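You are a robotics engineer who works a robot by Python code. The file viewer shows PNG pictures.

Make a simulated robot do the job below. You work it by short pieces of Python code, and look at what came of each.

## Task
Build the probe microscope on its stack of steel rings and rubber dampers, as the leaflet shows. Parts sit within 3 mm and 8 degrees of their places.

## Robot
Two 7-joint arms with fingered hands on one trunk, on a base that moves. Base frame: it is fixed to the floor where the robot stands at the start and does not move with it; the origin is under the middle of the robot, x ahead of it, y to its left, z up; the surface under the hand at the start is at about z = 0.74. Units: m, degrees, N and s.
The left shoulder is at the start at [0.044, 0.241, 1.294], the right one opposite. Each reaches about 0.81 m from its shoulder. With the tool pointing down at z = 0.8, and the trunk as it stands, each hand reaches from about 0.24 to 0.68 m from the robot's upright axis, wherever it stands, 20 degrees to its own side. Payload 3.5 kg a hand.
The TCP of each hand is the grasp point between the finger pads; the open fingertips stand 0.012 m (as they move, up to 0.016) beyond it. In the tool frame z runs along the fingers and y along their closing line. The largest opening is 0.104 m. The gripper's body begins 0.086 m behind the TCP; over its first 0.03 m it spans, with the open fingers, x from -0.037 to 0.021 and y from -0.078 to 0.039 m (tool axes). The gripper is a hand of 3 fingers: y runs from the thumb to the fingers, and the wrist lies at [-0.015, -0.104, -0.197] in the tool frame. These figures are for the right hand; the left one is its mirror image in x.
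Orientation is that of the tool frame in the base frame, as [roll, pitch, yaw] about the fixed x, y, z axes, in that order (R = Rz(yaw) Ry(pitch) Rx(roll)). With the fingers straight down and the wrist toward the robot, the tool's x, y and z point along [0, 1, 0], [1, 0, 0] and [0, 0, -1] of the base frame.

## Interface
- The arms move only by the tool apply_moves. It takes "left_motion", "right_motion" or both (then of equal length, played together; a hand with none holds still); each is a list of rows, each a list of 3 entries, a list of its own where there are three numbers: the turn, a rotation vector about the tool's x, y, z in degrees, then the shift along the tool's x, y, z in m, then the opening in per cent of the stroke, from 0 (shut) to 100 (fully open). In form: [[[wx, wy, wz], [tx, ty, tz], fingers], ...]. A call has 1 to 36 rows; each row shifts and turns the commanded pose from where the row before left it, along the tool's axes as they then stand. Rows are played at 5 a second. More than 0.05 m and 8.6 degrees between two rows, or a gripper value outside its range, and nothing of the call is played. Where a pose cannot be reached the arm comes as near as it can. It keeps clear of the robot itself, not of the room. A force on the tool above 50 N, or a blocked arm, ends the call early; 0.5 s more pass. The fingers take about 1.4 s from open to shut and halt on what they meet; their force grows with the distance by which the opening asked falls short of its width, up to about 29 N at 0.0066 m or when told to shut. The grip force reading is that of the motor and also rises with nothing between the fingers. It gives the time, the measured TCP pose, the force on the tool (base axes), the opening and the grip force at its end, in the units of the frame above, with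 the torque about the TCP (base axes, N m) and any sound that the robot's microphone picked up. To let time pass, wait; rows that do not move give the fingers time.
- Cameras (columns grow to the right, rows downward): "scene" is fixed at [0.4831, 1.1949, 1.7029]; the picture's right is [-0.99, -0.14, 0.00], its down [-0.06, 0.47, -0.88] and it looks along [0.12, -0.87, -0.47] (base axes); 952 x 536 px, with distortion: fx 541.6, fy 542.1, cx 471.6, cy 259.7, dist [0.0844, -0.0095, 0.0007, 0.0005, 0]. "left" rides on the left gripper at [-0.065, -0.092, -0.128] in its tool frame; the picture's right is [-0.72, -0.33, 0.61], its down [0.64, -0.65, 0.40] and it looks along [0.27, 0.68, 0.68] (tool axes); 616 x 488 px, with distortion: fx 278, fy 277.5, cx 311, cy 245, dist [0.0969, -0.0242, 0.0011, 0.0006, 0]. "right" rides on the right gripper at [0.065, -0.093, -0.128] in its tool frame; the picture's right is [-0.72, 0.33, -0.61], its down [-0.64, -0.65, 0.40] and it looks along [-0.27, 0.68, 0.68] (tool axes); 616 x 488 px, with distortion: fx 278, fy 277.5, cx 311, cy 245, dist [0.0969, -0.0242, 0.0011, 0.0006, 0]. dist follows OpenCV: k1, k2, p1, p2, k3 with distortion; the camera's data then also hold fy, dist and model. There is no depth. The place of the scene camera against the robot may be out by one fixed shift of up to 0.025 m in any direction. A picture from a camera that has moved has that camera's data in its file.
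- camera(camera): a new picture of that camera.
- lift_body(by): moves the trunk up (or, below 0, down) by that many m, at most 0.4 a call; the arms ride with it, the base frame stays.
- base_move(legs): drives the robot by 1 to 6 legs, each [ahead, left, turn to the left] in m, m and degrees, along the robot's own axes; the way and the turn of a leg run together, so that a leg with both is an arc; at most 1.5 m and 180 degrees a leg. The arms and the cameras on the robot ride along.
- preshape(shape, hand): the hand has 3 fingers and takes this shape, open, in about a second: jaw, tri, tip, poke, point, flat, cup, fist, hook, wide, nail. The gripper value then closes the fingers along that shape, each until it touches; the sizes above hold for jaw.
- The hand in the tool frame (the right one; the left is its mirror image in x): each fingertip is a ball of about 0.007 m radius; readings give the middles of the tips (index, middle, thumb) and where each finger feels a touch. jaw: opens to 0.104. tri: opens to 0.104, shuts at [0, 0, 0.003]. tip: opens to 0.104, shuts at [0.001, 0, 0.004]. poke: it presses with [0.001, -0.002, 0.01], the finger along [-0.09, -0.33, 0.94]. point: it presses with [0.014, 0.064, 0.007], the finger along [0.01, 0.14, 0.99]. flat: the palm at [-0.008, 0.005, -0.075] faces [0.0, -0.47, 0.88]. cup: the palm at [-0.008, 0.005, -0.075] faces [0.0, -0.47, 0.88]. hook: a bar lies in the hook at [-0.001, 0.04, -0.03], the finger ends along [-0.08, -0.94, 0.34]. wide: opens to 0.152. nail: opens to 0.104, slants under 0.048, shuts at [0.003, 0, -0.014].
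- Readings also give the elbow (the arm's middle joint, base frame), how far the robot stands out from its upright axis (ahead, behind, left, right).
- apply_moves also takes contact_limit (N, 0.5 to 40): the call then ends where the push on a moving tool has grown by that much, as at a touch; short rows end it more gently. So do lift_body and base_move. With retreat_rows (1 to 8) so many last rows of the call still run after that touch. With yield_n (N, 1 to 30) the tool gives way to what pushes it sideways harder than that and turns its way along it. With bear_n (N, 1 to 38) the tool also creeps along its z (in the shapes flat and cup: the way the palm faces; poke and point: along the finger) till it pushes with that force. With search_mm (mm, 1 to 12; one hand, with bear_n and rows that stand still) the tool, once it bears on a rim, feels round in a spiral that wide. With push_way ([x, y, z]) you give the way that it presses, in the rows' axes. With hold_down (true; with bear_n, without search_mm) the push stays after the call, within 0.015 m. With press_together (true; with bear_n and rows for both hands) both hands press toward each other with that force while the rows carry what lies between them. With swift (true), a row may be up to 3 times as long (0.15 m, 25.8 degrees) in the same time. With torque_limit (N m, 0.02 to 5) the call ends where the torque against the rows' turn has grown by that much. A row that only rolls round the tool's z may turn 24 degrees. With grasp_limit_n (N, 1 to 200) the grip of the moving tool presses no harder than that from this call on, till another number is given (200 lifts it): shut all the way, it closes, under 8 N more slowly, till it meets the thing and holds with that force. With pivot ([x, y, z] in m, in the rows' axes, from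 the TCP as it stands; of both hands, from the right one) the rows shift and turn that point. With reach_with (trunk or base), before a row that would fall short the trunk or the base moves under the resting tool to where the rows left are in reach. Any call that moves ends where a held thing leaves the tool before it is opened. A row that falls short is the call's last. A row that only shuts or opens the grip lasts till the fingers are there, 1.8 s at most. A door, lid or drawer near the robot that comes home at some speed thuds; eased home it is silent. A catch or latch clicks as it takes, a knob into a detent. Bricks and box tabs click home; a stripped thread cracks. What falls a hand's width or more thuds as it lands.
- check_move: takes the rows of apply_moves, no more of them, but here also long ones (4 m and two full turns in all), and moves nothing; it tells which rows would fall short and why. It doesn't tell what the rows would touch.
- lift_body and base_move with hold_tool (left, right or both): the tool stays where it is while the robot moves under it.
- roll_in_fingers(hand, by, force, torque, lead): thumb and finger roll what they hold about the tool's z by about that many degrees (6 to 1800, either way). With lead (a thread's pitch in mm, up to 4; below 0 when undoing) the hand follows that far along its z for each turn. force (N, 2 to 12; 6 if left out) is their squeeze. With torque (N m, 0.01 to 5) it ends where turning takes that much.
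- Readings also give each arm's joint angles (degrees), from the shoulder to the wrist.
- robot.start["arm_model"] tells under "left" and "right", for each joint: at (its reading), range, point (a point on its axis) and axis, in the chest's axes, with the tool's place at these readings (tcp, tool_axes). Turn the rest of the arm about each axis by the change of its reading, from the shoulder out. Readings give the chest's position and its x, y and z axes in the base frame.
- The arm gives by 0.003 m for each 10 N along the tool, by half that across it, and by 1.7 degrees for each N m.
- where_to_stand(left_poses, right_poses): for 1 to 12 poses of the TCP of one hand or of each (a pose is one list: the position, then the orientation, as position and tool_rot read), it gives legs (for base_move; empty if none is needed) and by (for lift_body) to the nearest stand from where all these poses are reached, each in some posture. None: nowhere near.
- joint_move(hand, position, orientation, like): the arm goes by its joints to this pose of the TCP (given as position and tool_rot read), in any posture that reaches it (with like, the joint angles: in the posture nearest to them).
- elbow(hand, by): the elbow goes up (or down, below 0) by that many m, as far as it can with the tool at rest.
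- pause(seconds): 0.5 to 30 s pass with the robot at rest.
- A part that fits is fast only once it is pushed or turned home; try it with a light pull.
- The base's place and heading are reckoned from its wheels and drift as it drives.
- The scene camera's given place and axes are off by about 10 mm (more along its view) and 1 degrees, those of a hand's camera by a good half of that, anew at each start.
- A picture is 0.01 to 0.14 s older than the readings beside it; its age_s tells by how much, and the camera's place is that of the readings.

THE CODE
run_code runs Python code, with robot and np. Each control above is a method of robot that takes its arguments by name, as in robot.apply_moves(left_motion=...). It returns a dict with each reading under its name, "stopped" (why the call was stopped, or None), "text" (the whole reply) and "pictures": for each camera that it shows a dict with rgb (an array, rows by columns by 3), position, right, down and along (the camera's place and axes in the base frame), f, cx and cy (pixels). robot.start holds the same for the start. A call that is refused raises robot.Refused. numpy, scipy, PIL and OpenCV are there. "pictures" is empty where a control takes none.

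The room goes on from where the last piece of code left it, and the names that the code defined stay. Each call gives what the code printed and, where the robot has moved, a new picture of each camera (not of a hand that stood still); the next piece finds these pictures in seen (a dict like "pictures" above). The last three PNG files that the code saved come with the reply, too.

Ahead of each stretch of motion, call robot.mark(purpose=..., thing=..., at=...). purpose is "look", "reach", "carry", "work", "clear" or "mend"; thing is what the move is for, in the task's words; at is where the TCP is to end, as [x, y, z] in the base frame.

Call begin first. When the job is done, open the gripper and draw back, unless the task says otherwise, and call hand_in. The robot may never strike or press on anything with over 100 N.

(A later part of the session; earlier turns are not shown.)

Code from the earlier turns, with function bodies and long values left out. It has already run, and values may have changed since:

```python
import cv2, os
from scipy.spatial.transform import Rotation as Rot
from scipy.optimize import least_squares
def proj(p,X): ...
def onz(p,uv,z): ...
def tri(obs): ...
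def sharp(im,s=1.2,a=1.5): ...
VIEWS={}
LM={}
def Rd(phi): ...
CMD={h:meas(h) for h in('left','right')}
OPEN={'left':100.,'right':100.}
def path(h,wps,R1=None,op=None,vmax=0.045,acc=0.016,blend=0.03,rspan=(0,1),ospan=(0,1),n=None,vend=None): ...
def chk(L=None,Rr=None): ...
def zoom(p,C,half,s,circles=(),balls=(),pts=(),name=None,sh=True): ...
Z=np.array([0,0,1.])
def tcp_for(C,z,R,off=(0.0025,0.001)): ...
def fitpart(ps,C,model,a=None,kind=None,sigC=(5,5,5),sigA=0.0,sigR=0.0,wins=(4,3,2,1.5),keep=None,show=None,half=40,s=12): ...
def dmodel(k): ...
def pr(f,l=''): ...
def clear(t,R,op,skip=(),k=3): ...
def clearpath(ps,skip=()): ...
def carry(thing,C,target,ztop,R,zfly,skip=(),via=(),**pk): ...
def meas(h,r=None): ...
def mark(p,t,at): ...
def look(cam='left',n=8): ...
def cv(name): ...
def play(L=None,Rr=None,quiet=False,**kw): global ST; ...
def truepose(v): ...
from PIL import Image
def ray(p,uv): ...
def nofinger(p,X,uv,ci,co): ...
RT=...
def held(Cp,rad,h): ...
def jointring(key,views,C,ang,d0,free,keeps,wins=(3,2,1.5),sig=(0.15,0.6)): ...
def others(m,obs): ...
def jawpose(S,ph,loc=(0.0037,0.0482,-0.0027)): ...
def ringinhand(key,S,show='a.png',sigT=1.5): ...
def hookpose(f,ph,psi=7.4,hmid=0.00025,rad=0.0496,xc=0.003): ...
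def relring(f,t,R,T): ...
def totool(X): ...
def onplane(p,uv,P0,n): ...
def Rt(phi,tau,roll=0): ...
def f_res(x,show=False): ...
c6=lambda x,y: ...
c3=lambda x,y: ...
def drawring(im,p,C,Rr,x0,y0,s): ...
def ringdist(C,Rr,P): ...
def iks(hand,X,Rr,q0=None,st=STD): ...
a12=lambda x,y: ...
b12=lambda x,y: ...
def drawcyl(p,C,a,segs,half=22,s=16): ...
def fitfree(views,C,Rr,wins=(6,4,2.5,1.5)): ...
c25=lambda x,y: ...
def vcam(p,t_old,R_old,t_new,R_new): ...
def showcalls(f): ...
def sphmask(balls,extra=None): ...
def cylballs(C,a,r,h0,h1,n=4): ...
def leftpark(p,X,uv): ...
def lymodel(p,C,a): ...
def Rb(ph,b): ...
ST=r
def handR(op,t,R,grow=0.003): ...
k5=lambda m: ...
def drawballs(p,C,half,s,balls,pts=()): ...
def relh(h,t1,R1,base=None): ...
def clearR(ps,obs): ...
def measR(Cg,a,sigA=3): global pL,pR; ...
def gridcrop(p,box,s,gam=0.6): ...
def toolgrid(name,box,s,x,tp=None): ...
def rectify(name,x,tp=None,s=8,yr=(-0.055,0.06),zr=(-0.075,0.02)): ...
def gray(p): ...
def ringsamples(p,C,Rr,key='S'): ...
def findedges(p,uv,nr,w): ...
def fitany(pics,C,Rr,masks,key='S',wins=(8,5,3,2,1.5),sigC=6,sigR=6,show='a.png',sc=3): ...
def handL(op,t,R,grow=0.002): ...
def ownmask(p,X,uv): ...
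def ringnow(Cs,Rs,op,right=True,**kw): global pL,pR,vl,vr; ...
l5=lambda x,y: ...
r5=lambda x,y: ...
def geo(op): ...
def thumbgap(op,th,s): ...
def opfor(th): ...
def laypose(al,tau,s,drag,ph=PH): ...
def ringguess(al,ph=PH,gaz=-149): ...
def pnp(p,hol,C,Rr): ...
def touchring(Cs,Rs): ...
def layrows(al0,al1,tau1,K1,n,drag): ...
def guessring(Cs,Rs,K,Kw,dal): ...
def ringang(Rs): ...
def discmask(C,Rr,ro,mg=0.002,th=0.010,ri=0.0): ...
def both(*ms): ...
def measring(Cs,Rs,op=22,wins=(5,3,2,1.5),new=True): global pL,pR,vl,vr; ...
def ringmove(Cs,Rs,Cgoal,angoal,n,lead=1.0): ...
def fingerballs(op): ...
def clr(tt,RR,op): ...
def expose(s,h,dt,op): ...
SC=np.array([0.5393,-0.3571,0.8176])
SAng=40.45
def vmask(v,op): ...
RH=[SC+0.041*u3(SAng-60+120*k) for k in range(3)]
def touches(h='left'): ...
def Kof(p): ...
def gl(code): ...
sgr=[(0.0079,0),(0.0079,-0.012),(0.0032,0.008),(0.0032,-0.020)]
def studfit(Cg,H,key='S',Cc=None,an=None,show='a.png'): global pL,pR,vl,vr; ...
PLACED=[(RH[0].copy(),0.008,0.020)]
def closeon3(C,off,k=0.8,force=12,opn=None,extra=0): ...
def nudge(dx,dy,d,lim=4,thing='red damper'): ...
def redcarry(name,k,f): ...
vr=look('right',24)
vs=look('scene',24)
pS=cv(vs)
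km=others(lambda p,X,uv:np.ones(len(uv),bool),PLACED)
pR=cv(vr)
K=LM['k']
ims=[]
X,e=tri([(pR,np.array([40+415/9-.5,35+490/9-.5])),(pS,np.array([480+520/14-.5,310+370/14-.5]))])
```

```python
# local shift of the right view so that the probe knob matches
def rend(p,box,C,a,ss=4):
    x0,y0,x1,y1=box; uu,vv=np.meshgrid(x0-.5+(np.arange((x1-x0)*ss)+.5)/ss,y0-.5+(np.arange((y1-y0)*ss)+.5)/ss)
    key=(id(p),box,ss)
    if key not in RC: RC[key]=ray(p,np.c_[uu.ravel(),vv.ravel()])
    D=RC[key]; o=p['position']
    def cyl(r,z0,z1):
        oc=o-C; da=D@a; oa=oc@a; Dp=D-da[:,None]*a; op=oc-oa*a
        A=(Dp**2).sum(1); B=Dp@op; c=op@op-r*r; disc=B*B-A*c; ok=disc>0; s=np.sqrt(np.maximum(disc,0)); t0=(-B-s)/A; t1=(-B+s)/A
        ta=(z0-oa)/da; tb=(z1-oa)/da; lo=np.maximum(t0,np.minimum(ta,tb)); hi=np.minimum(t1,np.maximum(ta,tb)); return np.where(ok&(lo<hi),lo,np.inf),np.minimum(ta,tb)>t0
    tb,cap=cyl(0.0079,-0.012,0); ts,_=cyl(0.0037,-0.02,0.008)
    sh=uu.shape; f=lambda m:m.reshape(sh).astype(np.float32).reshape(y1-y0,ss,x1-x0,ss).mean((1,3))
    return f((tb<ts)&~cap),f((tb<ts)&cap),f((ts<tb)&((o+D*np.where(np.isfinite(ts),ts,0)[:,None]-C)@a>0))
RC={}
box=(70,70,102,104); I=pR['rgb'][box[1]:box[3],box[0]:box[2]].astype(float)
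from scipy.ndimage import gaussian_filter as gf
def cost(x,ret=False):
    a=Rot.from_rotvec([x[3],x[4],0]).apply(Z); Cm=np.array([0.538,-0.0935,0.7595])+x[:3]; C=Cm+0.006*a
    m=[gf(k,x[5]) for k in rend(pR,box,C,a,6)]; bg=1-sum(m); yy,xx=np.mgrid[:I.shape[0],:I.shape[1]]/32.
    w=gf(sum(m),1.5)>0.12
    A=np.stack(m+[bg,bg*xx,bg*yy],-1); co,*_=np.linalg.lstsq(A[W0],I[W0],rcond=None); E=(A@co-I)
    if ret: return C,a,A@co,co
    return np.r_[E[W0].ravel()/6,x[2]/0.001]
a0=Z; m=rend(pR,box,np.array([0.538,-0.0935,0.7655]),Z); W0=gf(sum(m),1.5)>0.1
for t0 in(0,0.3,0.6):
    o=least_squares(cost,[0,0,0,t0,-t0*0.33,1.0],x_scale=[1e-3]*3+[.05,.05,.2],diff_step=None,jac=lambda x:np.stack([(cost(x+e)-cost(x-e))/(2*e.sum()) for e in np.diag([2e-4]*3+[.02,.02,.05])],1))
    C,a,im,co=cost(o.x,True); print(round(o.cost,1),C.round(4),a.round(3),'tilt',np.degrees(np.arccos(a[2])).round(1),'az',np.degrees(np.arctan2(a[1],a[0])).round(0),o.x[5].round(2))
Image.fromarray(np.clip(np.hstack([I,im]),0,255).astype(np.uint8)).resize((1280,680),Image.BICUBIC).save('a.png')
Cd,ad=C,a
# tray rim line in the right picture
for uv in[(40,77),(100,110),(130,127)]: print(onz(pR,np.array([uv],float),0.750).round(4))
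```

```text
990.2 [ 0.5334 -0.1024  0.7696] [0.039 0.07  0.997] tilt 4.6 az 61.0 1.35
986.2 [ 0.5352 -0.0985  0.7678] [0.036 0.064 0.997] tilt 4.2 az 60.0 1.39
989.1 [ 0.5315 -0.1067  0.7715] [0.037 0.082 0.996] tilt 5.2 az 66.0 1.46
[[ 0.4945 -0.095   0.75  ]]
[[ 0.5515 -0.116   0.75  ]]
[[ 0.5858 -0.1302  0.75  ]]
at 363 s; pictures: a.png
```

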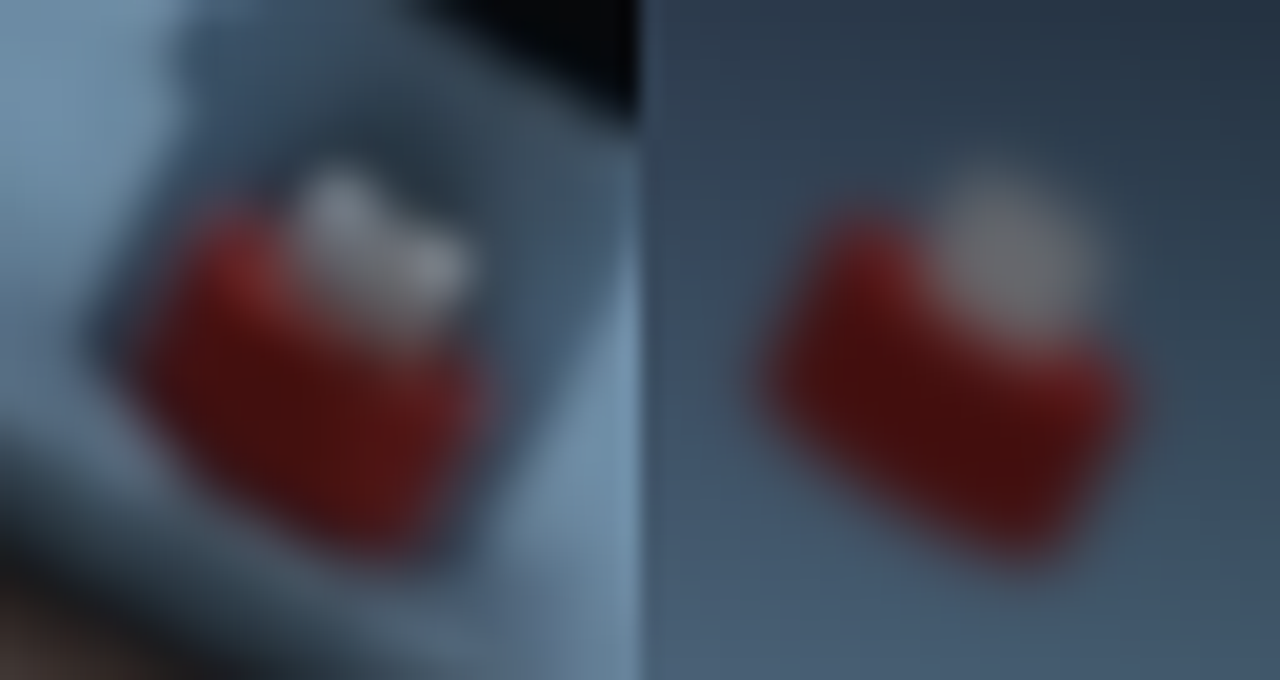

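```python
Cd=np.array([0.537,-0.0945,0.7655]); R=Rd(-42); OPEN['left']=0
t=tcp_for(Cd,0.815,R,(0.0035,0))
for ph in(-20,-30,-42,-55,-65): print(ph,clear(tcp_for(Cd,0.7655,Rd(ph),(0.0035,0)),Rd(ph),30),clear(tcp_for(Cd,0.7655,Rd(ph),(0.0035,0)),Rd(ph),15))
ps=path('left',[[t[0]-0.004,t[1]-0.012,0.858],t],R,30,blend=0.03,acc=0.012,vend=0.009,rspan=(0.05,0.8),ospan=(0,0.7)); print(len(ps),clearpath(ps)); chk(ps)
mark('mend','red damper',t); r=play(ps); print(r['left_joint angles'])
vl=look('left',6); vr=look('right',6); pL=cv(vl)
Image.fromarray(np.hstack([zoom(pL,Cd,60,7,circles=[(K,0.011),(Cd,0.0079)]),zoom(cv(vr),Cd,60,7,circles=[(K,0.011),(Cd,0.0079)])])).save('a.png')
```

```text
-20 [(6.3, 'p2'), (8.8, 'k'), (56.6, 'p1')] [(3.2, 'k'), (9.7, 'p2'), (57.2, 'p1')]
-30 [(11.1, 'p2'), (12.3, 'k'), (62.6, 'p1')] [(6.1, 'k'), (13.2, 'p2'), (60.6, 'p3')]
-42 [(10.6, 'k'), (18.3, 'p2'), (56.0, 'p3')] [(8.0, 'k'), (18.8, 'p2'), (55.9, 'p3')]
-55 [(6.0, 'k'), (26.3, 'p2'), (48.1, 'p3')] [(4.5, 'k'), (25.9, 'p2'), (49.0, 'p3')]
-65 [(2.3, 'k'), (32.1, 'p2'), (42.2, 'p3')] [(0.8, 'k'), (31.6, 'p2'), (43.7, 'p3')]
8 [(17.1, 'k'), (22.0, 'p2'), (60.6, 'p3'), (69.8, 'p1')]
every row is in reach
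left fingertips at the last pose, as now bent (base frame): [[0.526, -0.098, 0.811], [0.536, -0.085, 0.811], [0.521, -0.086, 0.812]]
t=365.4 left stop=None pos=[ 0.5353 -0.0952  0.8132] rot=[-179.8, -0.2, 48.8] err=[ 0.6  1.9 -1.8] [0.3 0.  0.2] F=[0.9, -0.1, 0.0] M=[-0.01, -0.02, 0.02] open=0.0319 grip=0.2
   tips [[-0.0053, 0.0219, 0.0039], [0.0107, 0.0229, 0.0041], [0.0016, -0.0232, 0.0027]] q [7.2, 68.4, -18.9, 120.4, 42.6, -51.8, 31.4] chest [0.0203, -0.1949, 1.1752]
[7.2, 68.4, -18.9, 120.4, 42.6, -51.8, 31.4]
at 365 s; pictures: scene, left, a.png
```

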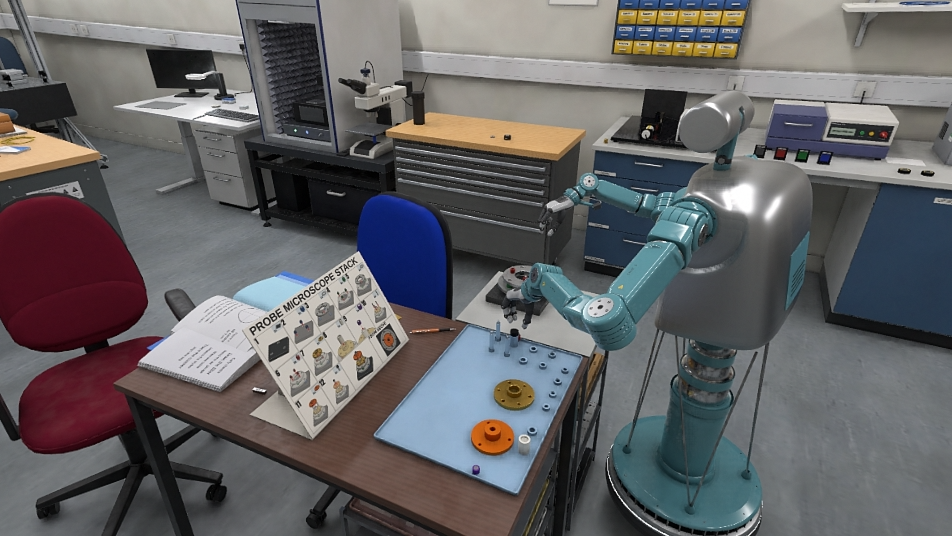

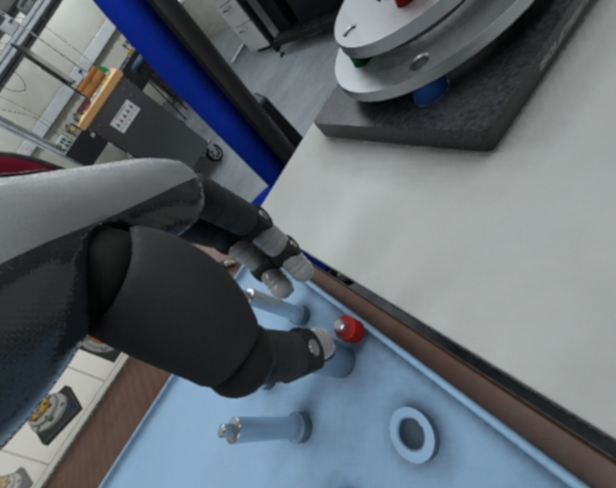

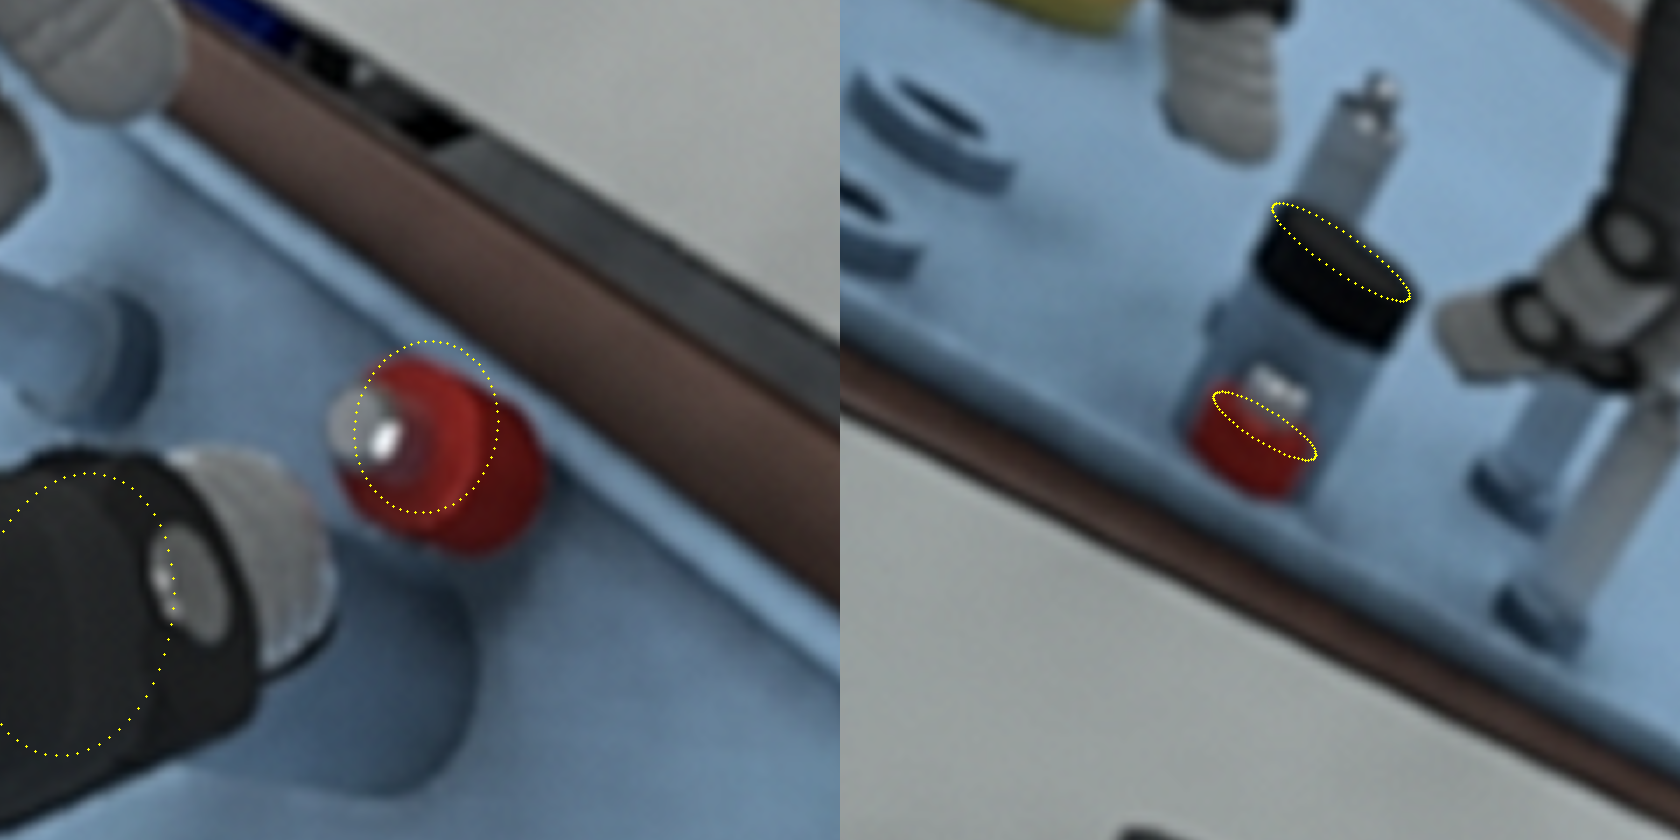

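```python
VIEWS[vr]['d']=VIEWS['right201']['d'].copy(); pR=cv(vr)
C0=np.array([0.536,-0.091,0.7655])
f1=fitpart([pL],C0,dmodel('r'),kind='r',sigC=(5,5,0.3),sigR=0.3,sigA=4); pr(f1)
f2=fitpart([pL,pR],f1['C'],dmodel('r'),kind='r',sigC=(5,5,3),sigR=0.3,sigA=4,show='a.png'); pr(f2)
f3=fitpart([pL],C0,dmodel('r'),kind='r',sigC=(5,5,0.3),sigR=0.3); pr(f3)
# probe collar base in this view
Image.fromarray(zoom(pL,C0,90,5,circles=[(np.r_[K[:2],0.745],0.0115),(np.r_[LM['p2'][:2],0.745],0.008),(np.r_[LM['p3'][:2],0.745],0.008),(LM['p3'],0.003),(LM['p2'],0.003)])).save('b.png')
```

```text
[ 0.5384 -0.0924  0.7655] tilt [ 1.1 -0.6] dr 0.21 n [43] mad 0.14 sd [0.21 0.06 0.3 ] [0.5 0.6]
 [ 0.5397 -0.0925  0.7635] tilt [ 1.3 -0.5] dr 0.31 n [43, 12] mad 0.16 sd [0.15 0.06 0.19] [0.5 0.6]
 [ 0.5383 -0.0924  0.7656] tilt [ 0. -0.] dr 0.21 n [43] mad 0.17 sd [0.21 0.04 0.3 ] [0. 0.]
at 365 s; pictures: a.png, b.png
```

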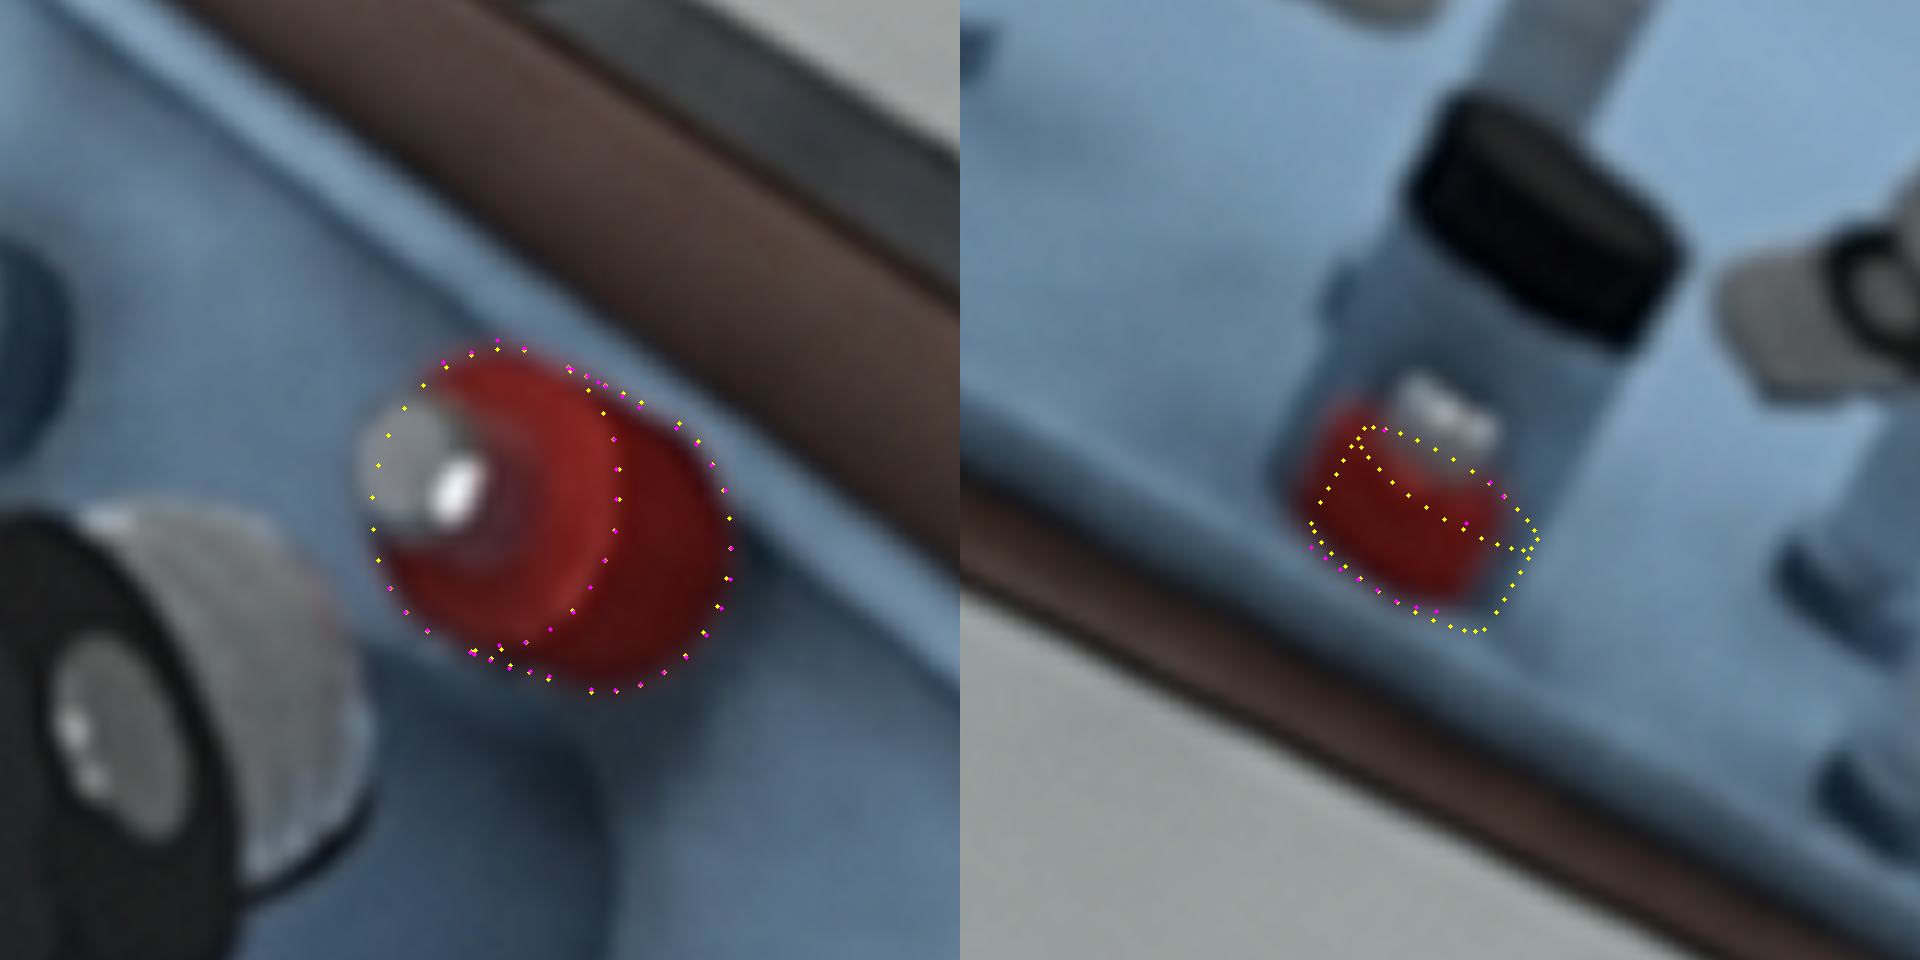

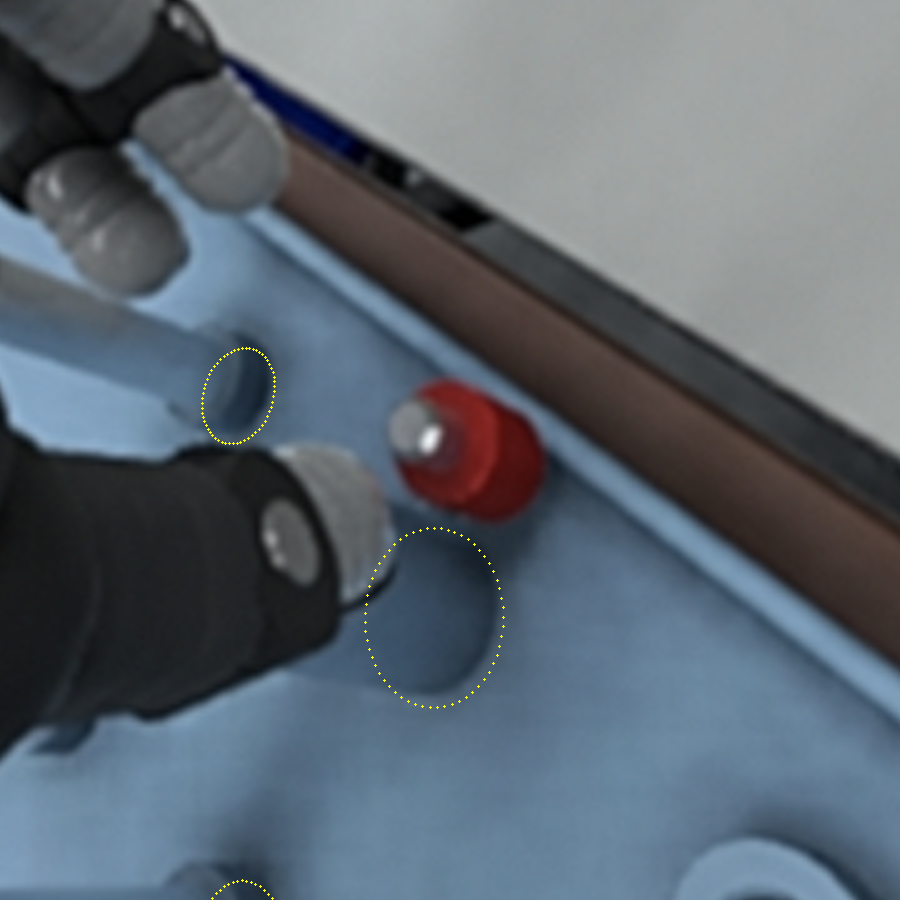

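```python
Cd=np.array([0.5381,-0.0923,0.7655]); R=Rd(-41)
t=tcp_for(Cd,0.7647,R,(0.0035,0.0)); t0=CMD['left'][0]
ps=path('left',[[t[0],t[1],0.803],t],R,30,blend=0.008,acc=0.01,vend=0.006); print(len(ps),clearpath(ps))
mark('mend','red damper',t); r=play(ps,contact_limit=4)
vl=look('left',5); pL=cv(vl)
f=fitpart([pL],Cd,dmodel('r'),kind='r',sigC=(5,5,0.3),sigR=0.3,keep=nofinger,show='a.png',half=50,s=9); pr(f)
t_,R_=meas('left'); print((R_.T@(f['C']-t_)*1e3).round(1))
```

```text
5 [(8.9, 'k'), (15.4, 'p2'), (54.2, 'p3'), (66.6, 'p1')]
t=367.9 left stop=None pos=[ 0.5364 -0.0951  0.7638] rot=[179.9, 0.2, 49.8] err=[ 0.5 -0.2 -0.9] [-0.2  0.1  0.2] F=[0.9, -0.3, 0.2] M=[0.03, -0.01, 0.02] open=0.0319 grip=0.0
   tips [[-0.0053, 0.0219, 0.0039], [0.0107, 0.0229, 0.0041], [0.0016, -0.0232, 0.0027]] q [5.9, 62.3, -21.9, 114.0, 36.7, -47.3, 29.8] chest [0.0203, -0.1948, 1.1752]
 [ 0.5377 -0.0938  0.7655] tilt [ 0. -0.] dr -0.17 n [33] mad 0.18 sd [0.3  0.05 0.3 ] [0. 0.]
[ 1.9  0.2 -1.7]
at 368 s; pictures: scene, left, a.png
```

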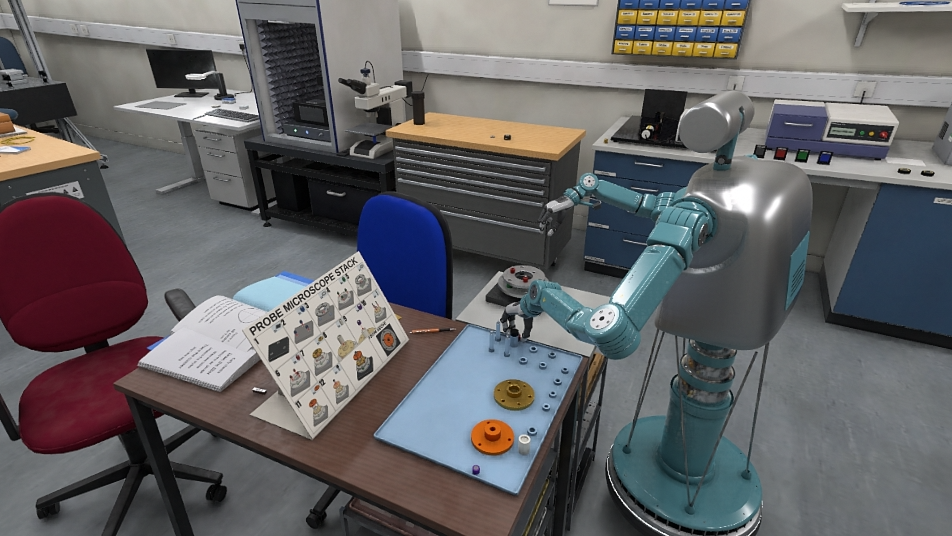

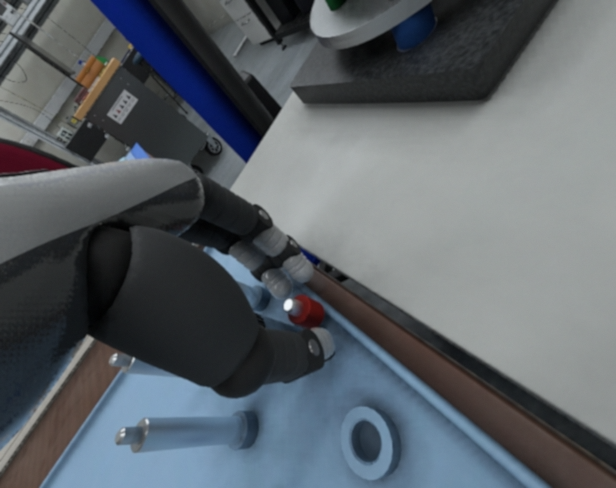

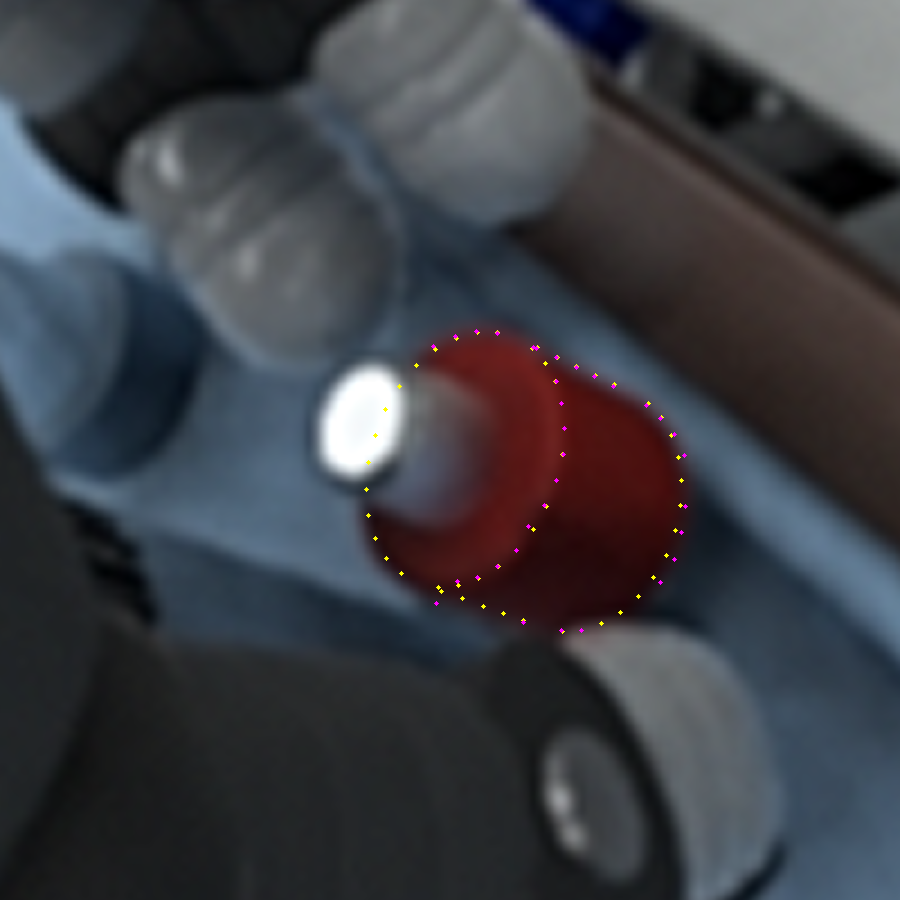

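```python
r=closeon3(f['C'],(0.0036,0,-0.0017),0.85,14,extra=2)
print(r['text'])
vl=look('left',5); pL=cv(vl)
g=fitpart([pL],f['C'],dmodel('r'),kind='r',sigC=(3,3,0.3),sigR=0.3,sigA=3,keep=nofinger,show='a.png',half=50,s=9); pr(g)
t_,R_=meas('left'); print((R_.T@(g['C']-t_)*1e3).round(1))
```

```text
t=369.9 left stop=None pos=[ 0.5358 -0.0964  0.7645] rot=[179.9, 0.2, 49.8] err=[ 0.7 -0.1  0.1] [-0.1  0.   0.1] F=[-0.9, -0.1, 0.0] M=[0.05, 0.01, 0.01] open=0.008 grip=9.2
   tips [[-0.0065, 0.0068, 0.0042], [0.012, 0.0102, 0.004], [-0.0003, -0.0142, 0.0034]] q [6.0, 62.1, -21.9, 114.1, 36.4, -47.6, 30.0] chest [0.0203, -0.1949, 1.1752]
   > left_mean force: [-0.04, -0.02, 0.22]
   > left_touch: [[-0.0021, 0.0029, 0.0039], [0.009, 0.005, 0.0039], [0.0016, -0.0097, 0.0033]]
time_s: 369.9
left_position: [0.5269, -0.0912, 0.7645]
left_tool_rot: [179.9, 0.2, 49.8]
left_force: [-0.9, -0.1, 0.0]
left_mean force: [-0.04, -0.02, 0.22]
left_moment: [0.05, 0.01, 0.01]
left_opening: 0.008
left_finger_force: 9.2
left_shape: jaw
left_fingertips: [[-0.0065, 0.0068, 0.0042], [0.012, 0.0102, 0.004], [-0.0003, -0.0142, 0.0034]]
left_touch: [[-0.0021, 0.0029, 0.0039], [0.009, 0.005, 0.0039], [0.0016, -0.0097, 0.0033]]
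left_joint angles: [6.0, 62.1, -21.9, 114.1, 36.4, -47.6, 30.0]
left_elbow: [0.3122, 0.219, 1.0182]
right_position: [0.4726, -0.5235, 0.8999]
right_tool_rot: [156.2, -0.2, 126.8]
right_force: [0.6, -0.3, -0.1]
right_mean force: [0.03, 0.08, -0.06]
right_moment: [0.03, 0.0, 0.01]
right_opening: 0.0236
right_finger_force: 0.0
right_shape: tip
right_fingertips: [[-0.0001, 0.0191, 0.0045], [-0.0093, -0.0038, -0.0472], [-0.0004, -0.0199, 0.0034]]
right_joint angles: [53.7, 17.5, -30.6, 73.4, 77.5, -62.3, -48.4]
right_elbow: [0.0665, -0.5902, 0.9815]
left joints allow a turn about the tool's z of: [200.0, -240.0]
trunk travel left (down, up): [-0.269, 0.485]
robot x, y, heading: [-0.0255, -0.1683, -30.3]
stands out: [0.641, 0.24, 0.578, 0.39]
chest position: [0.0203, -0.1949, 1.1752]
chest axes: [[0.8527, -0.4994, -0.1533], [0.5053, 0.8629, 0.0], [0.1323, -0.0775, 0.9882]]
 [ 0.5402 -0.0929  0.7656] tilt [-0.6 -3.6] dr 0.11 n [6] mad 0.11 sd [0.5  0.44 0.3 ] [3. 2.]
[ 5.5  1.  -1.1]
at 370 s; pictures: scene, left, a.png
```

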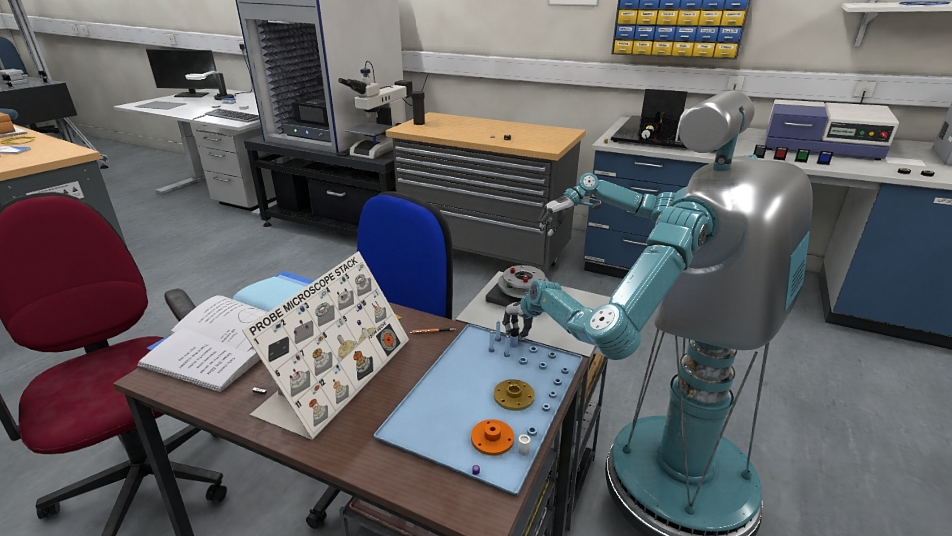

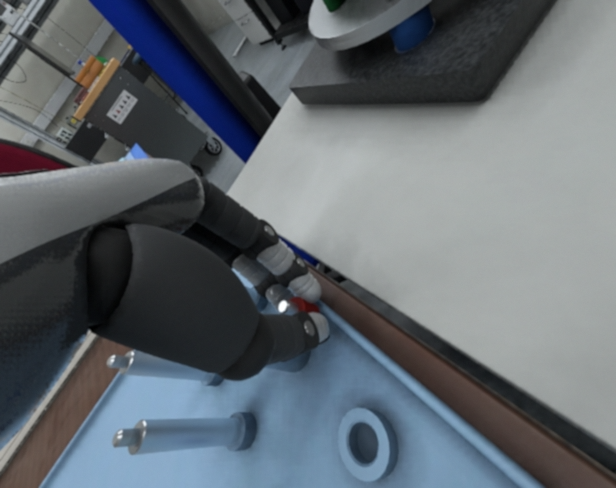

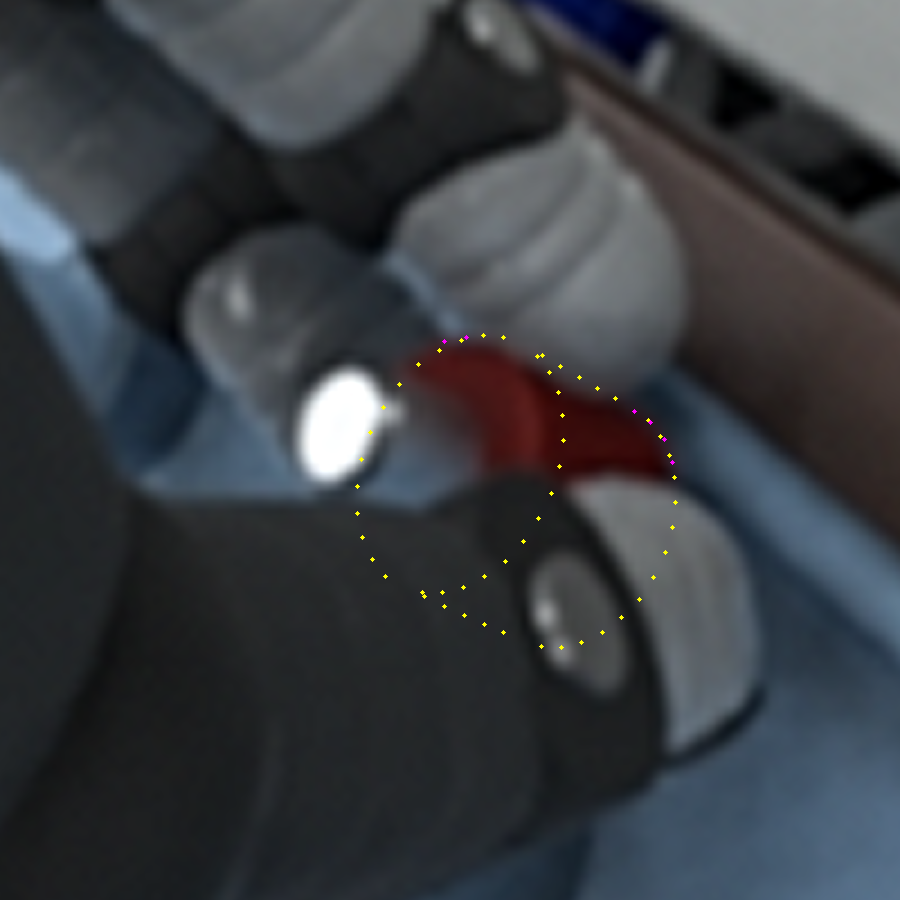

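```python
t_,R_=meas('left'); Cn=t_+R_@np.array([0.0048,-0.0005,-0.001])
Cg=carry('red damper',Cn,RH[2],RH[2][2]+0.0265,Rd(-55),0.868,skip=['ST','S2'],acc=0.008,vend=0.008,vmax=0.035,blend=0.04)
print(ST.get('left_touch'))
g=studfit(Cg,RH[2])
```

```text
16 rows, clearance [(2.3, 'k'), (18.3, 'p2'), (18.5, 'R1'), (43.4, 'R0')]
t=373.5 left stop=None pos=[ 0.504  -0.3874  0.8441] rot=[-179.7, 0.0, 35.6] err=[ 0.  -0.7  1.1] [ 0.2  0.2 -0. ] F=[0.1, -0.2, -0.1] M=[0.02, 0.01, -0.02] open=0.0054 grip=10.0
   tips [[-0.0055, 0.0045, 0.0039], [0.012, 0.0102, 0.004], [-0.0008, -0.0133, 0.0025]] q [50.1, 20.0, -46.4, 95.7, 28.9, -76.2, 24.3] chest [0.0203, -0.1949, 1.1752]
   > left_touch: [[-0.0014, 0.0037, 0.0039], [0.0093, 0.0062, 0.0035], [0.0018, -0.0072, 0.0027]]
[[-0.0014, 0.0037, 0.0039], [0.0093, 0.0062, 0.0035], [0.0018, -0.0072, 0.0027]]
left207 [-0.03 -0.04 -0.01] [-0.6 -0.2  1.3] mad 0.23 cf:0.7 cn:-0.0 i1n:0.0 o0f:0.1 o0n:-0.1 o1f:0.3 o1n:0.1 of:-0.0 on:0.2
right208 [ 0.1   0.02 -0.02] [-0.4  0.6  0.2] mad 0.26 cf:-2.2 cn:0.1 i1f:-1.5 i1n:-0.1 o0f:-1.6 o0n:-0.1 o1f:-1.2 o1n:-0.3 o2f:-1.5 o2n:-0.2 of:-0.0 on:0.3
[ 0.5393 -0.3571  0.8176] 40.45 {'ro': np.float64(69.49), 'ri': np.float64(30.11), 'ho': np.float64(5.7), 'hi': np.float64(4.62), 'Ro': np.float64(57.0), 'Ri': np.float64(40.99), 'e_on': np.float64(-0.31), 'e_f': np.float64(0.1)}
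 [ 0.5116 -0.3839  0.8406] tilt [-0.9 -1.6] dr -0.06 n [4, 12] mad 0.26 sd [0.36 0.26 0.27] [1.3 1.6]
  top [ 3.5339 -0.1655 22.9683] tip [3.8404 0.3905 2.9784]
at 374 s; pictures: scene, left, a.png
```

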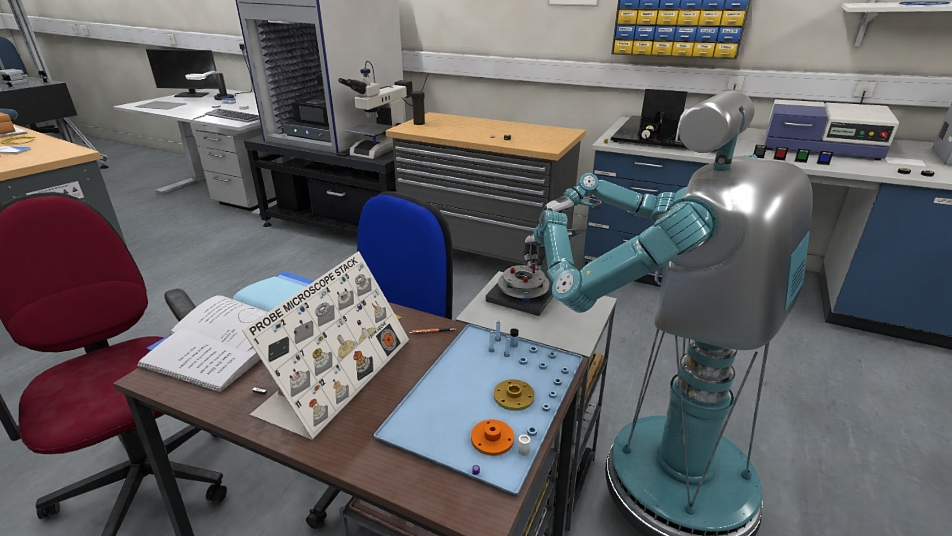

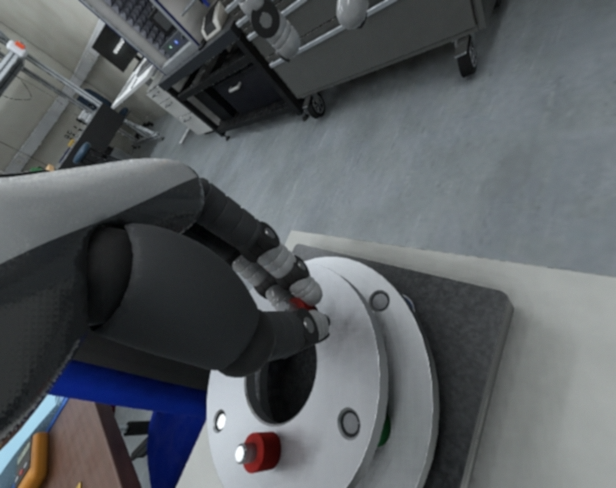

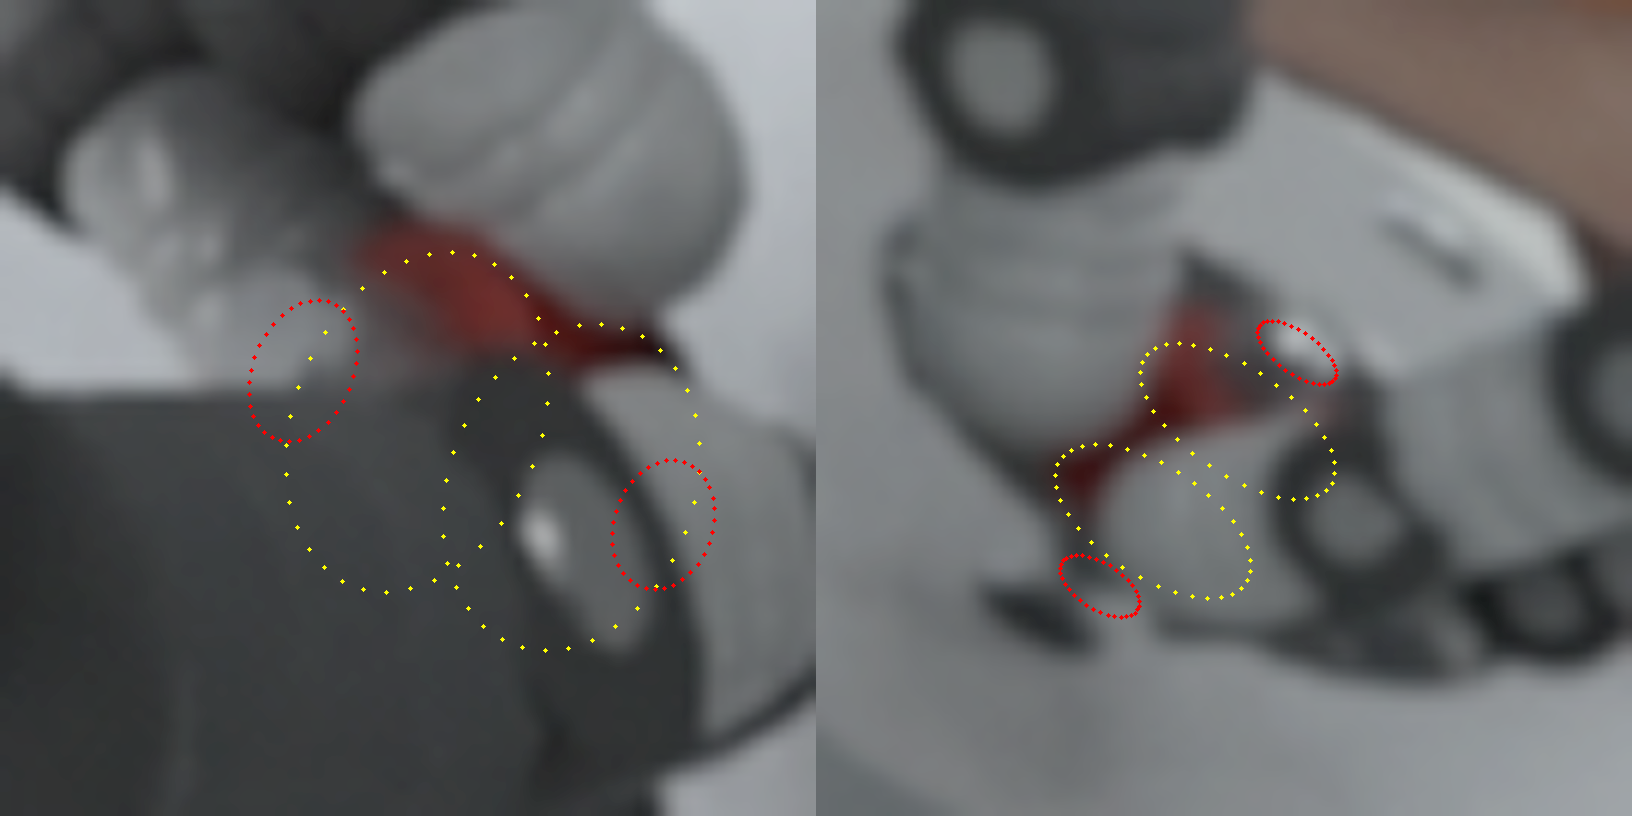

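```python
def org(p,C,half=34): c=np.ravel(proj(p,C)); return np.array([int(c[0]-half),int(c[1]-half)])
oL,oR=org(pL,g['C']),org(pR,g['C'])
ims=[]
for p,o in((pL,oL),(pR,oR)):
    im=cv2.resize(sharp(p['rgb'],1.2,1.0)[o[1]+10:o[1]+58,o[0]+8:o[0]+64],None,fx=16,fy=16,interpolation=cv2.INTER_CUBIC); ims.append(np.clip(255*(im/200.)**0.75,0,255).astype(np.uint8))
Image.fromarray(np.hstack(ims)).save('a.png')
X,e=tri([(pL,oL+np.array([277,335])/12-.5),(pR,oR+np.array([1297-816,348])/12-.5)]); print((X-RH[2])*1e3,e)
tt,RR=truepose(vl); print((RR.T@(X-tt))*1e3, (tt-RH[2])*1e3)
```

```text
[ 2.7387 -1.3087 32.5902] [array([1.3, 0.5]), array([ 0.9, -0.2])]
[ 6.425   0.7468 -6.5679] [-2.9789 -4.3491 26.0297]
at 374 s; pictures: a.png
```

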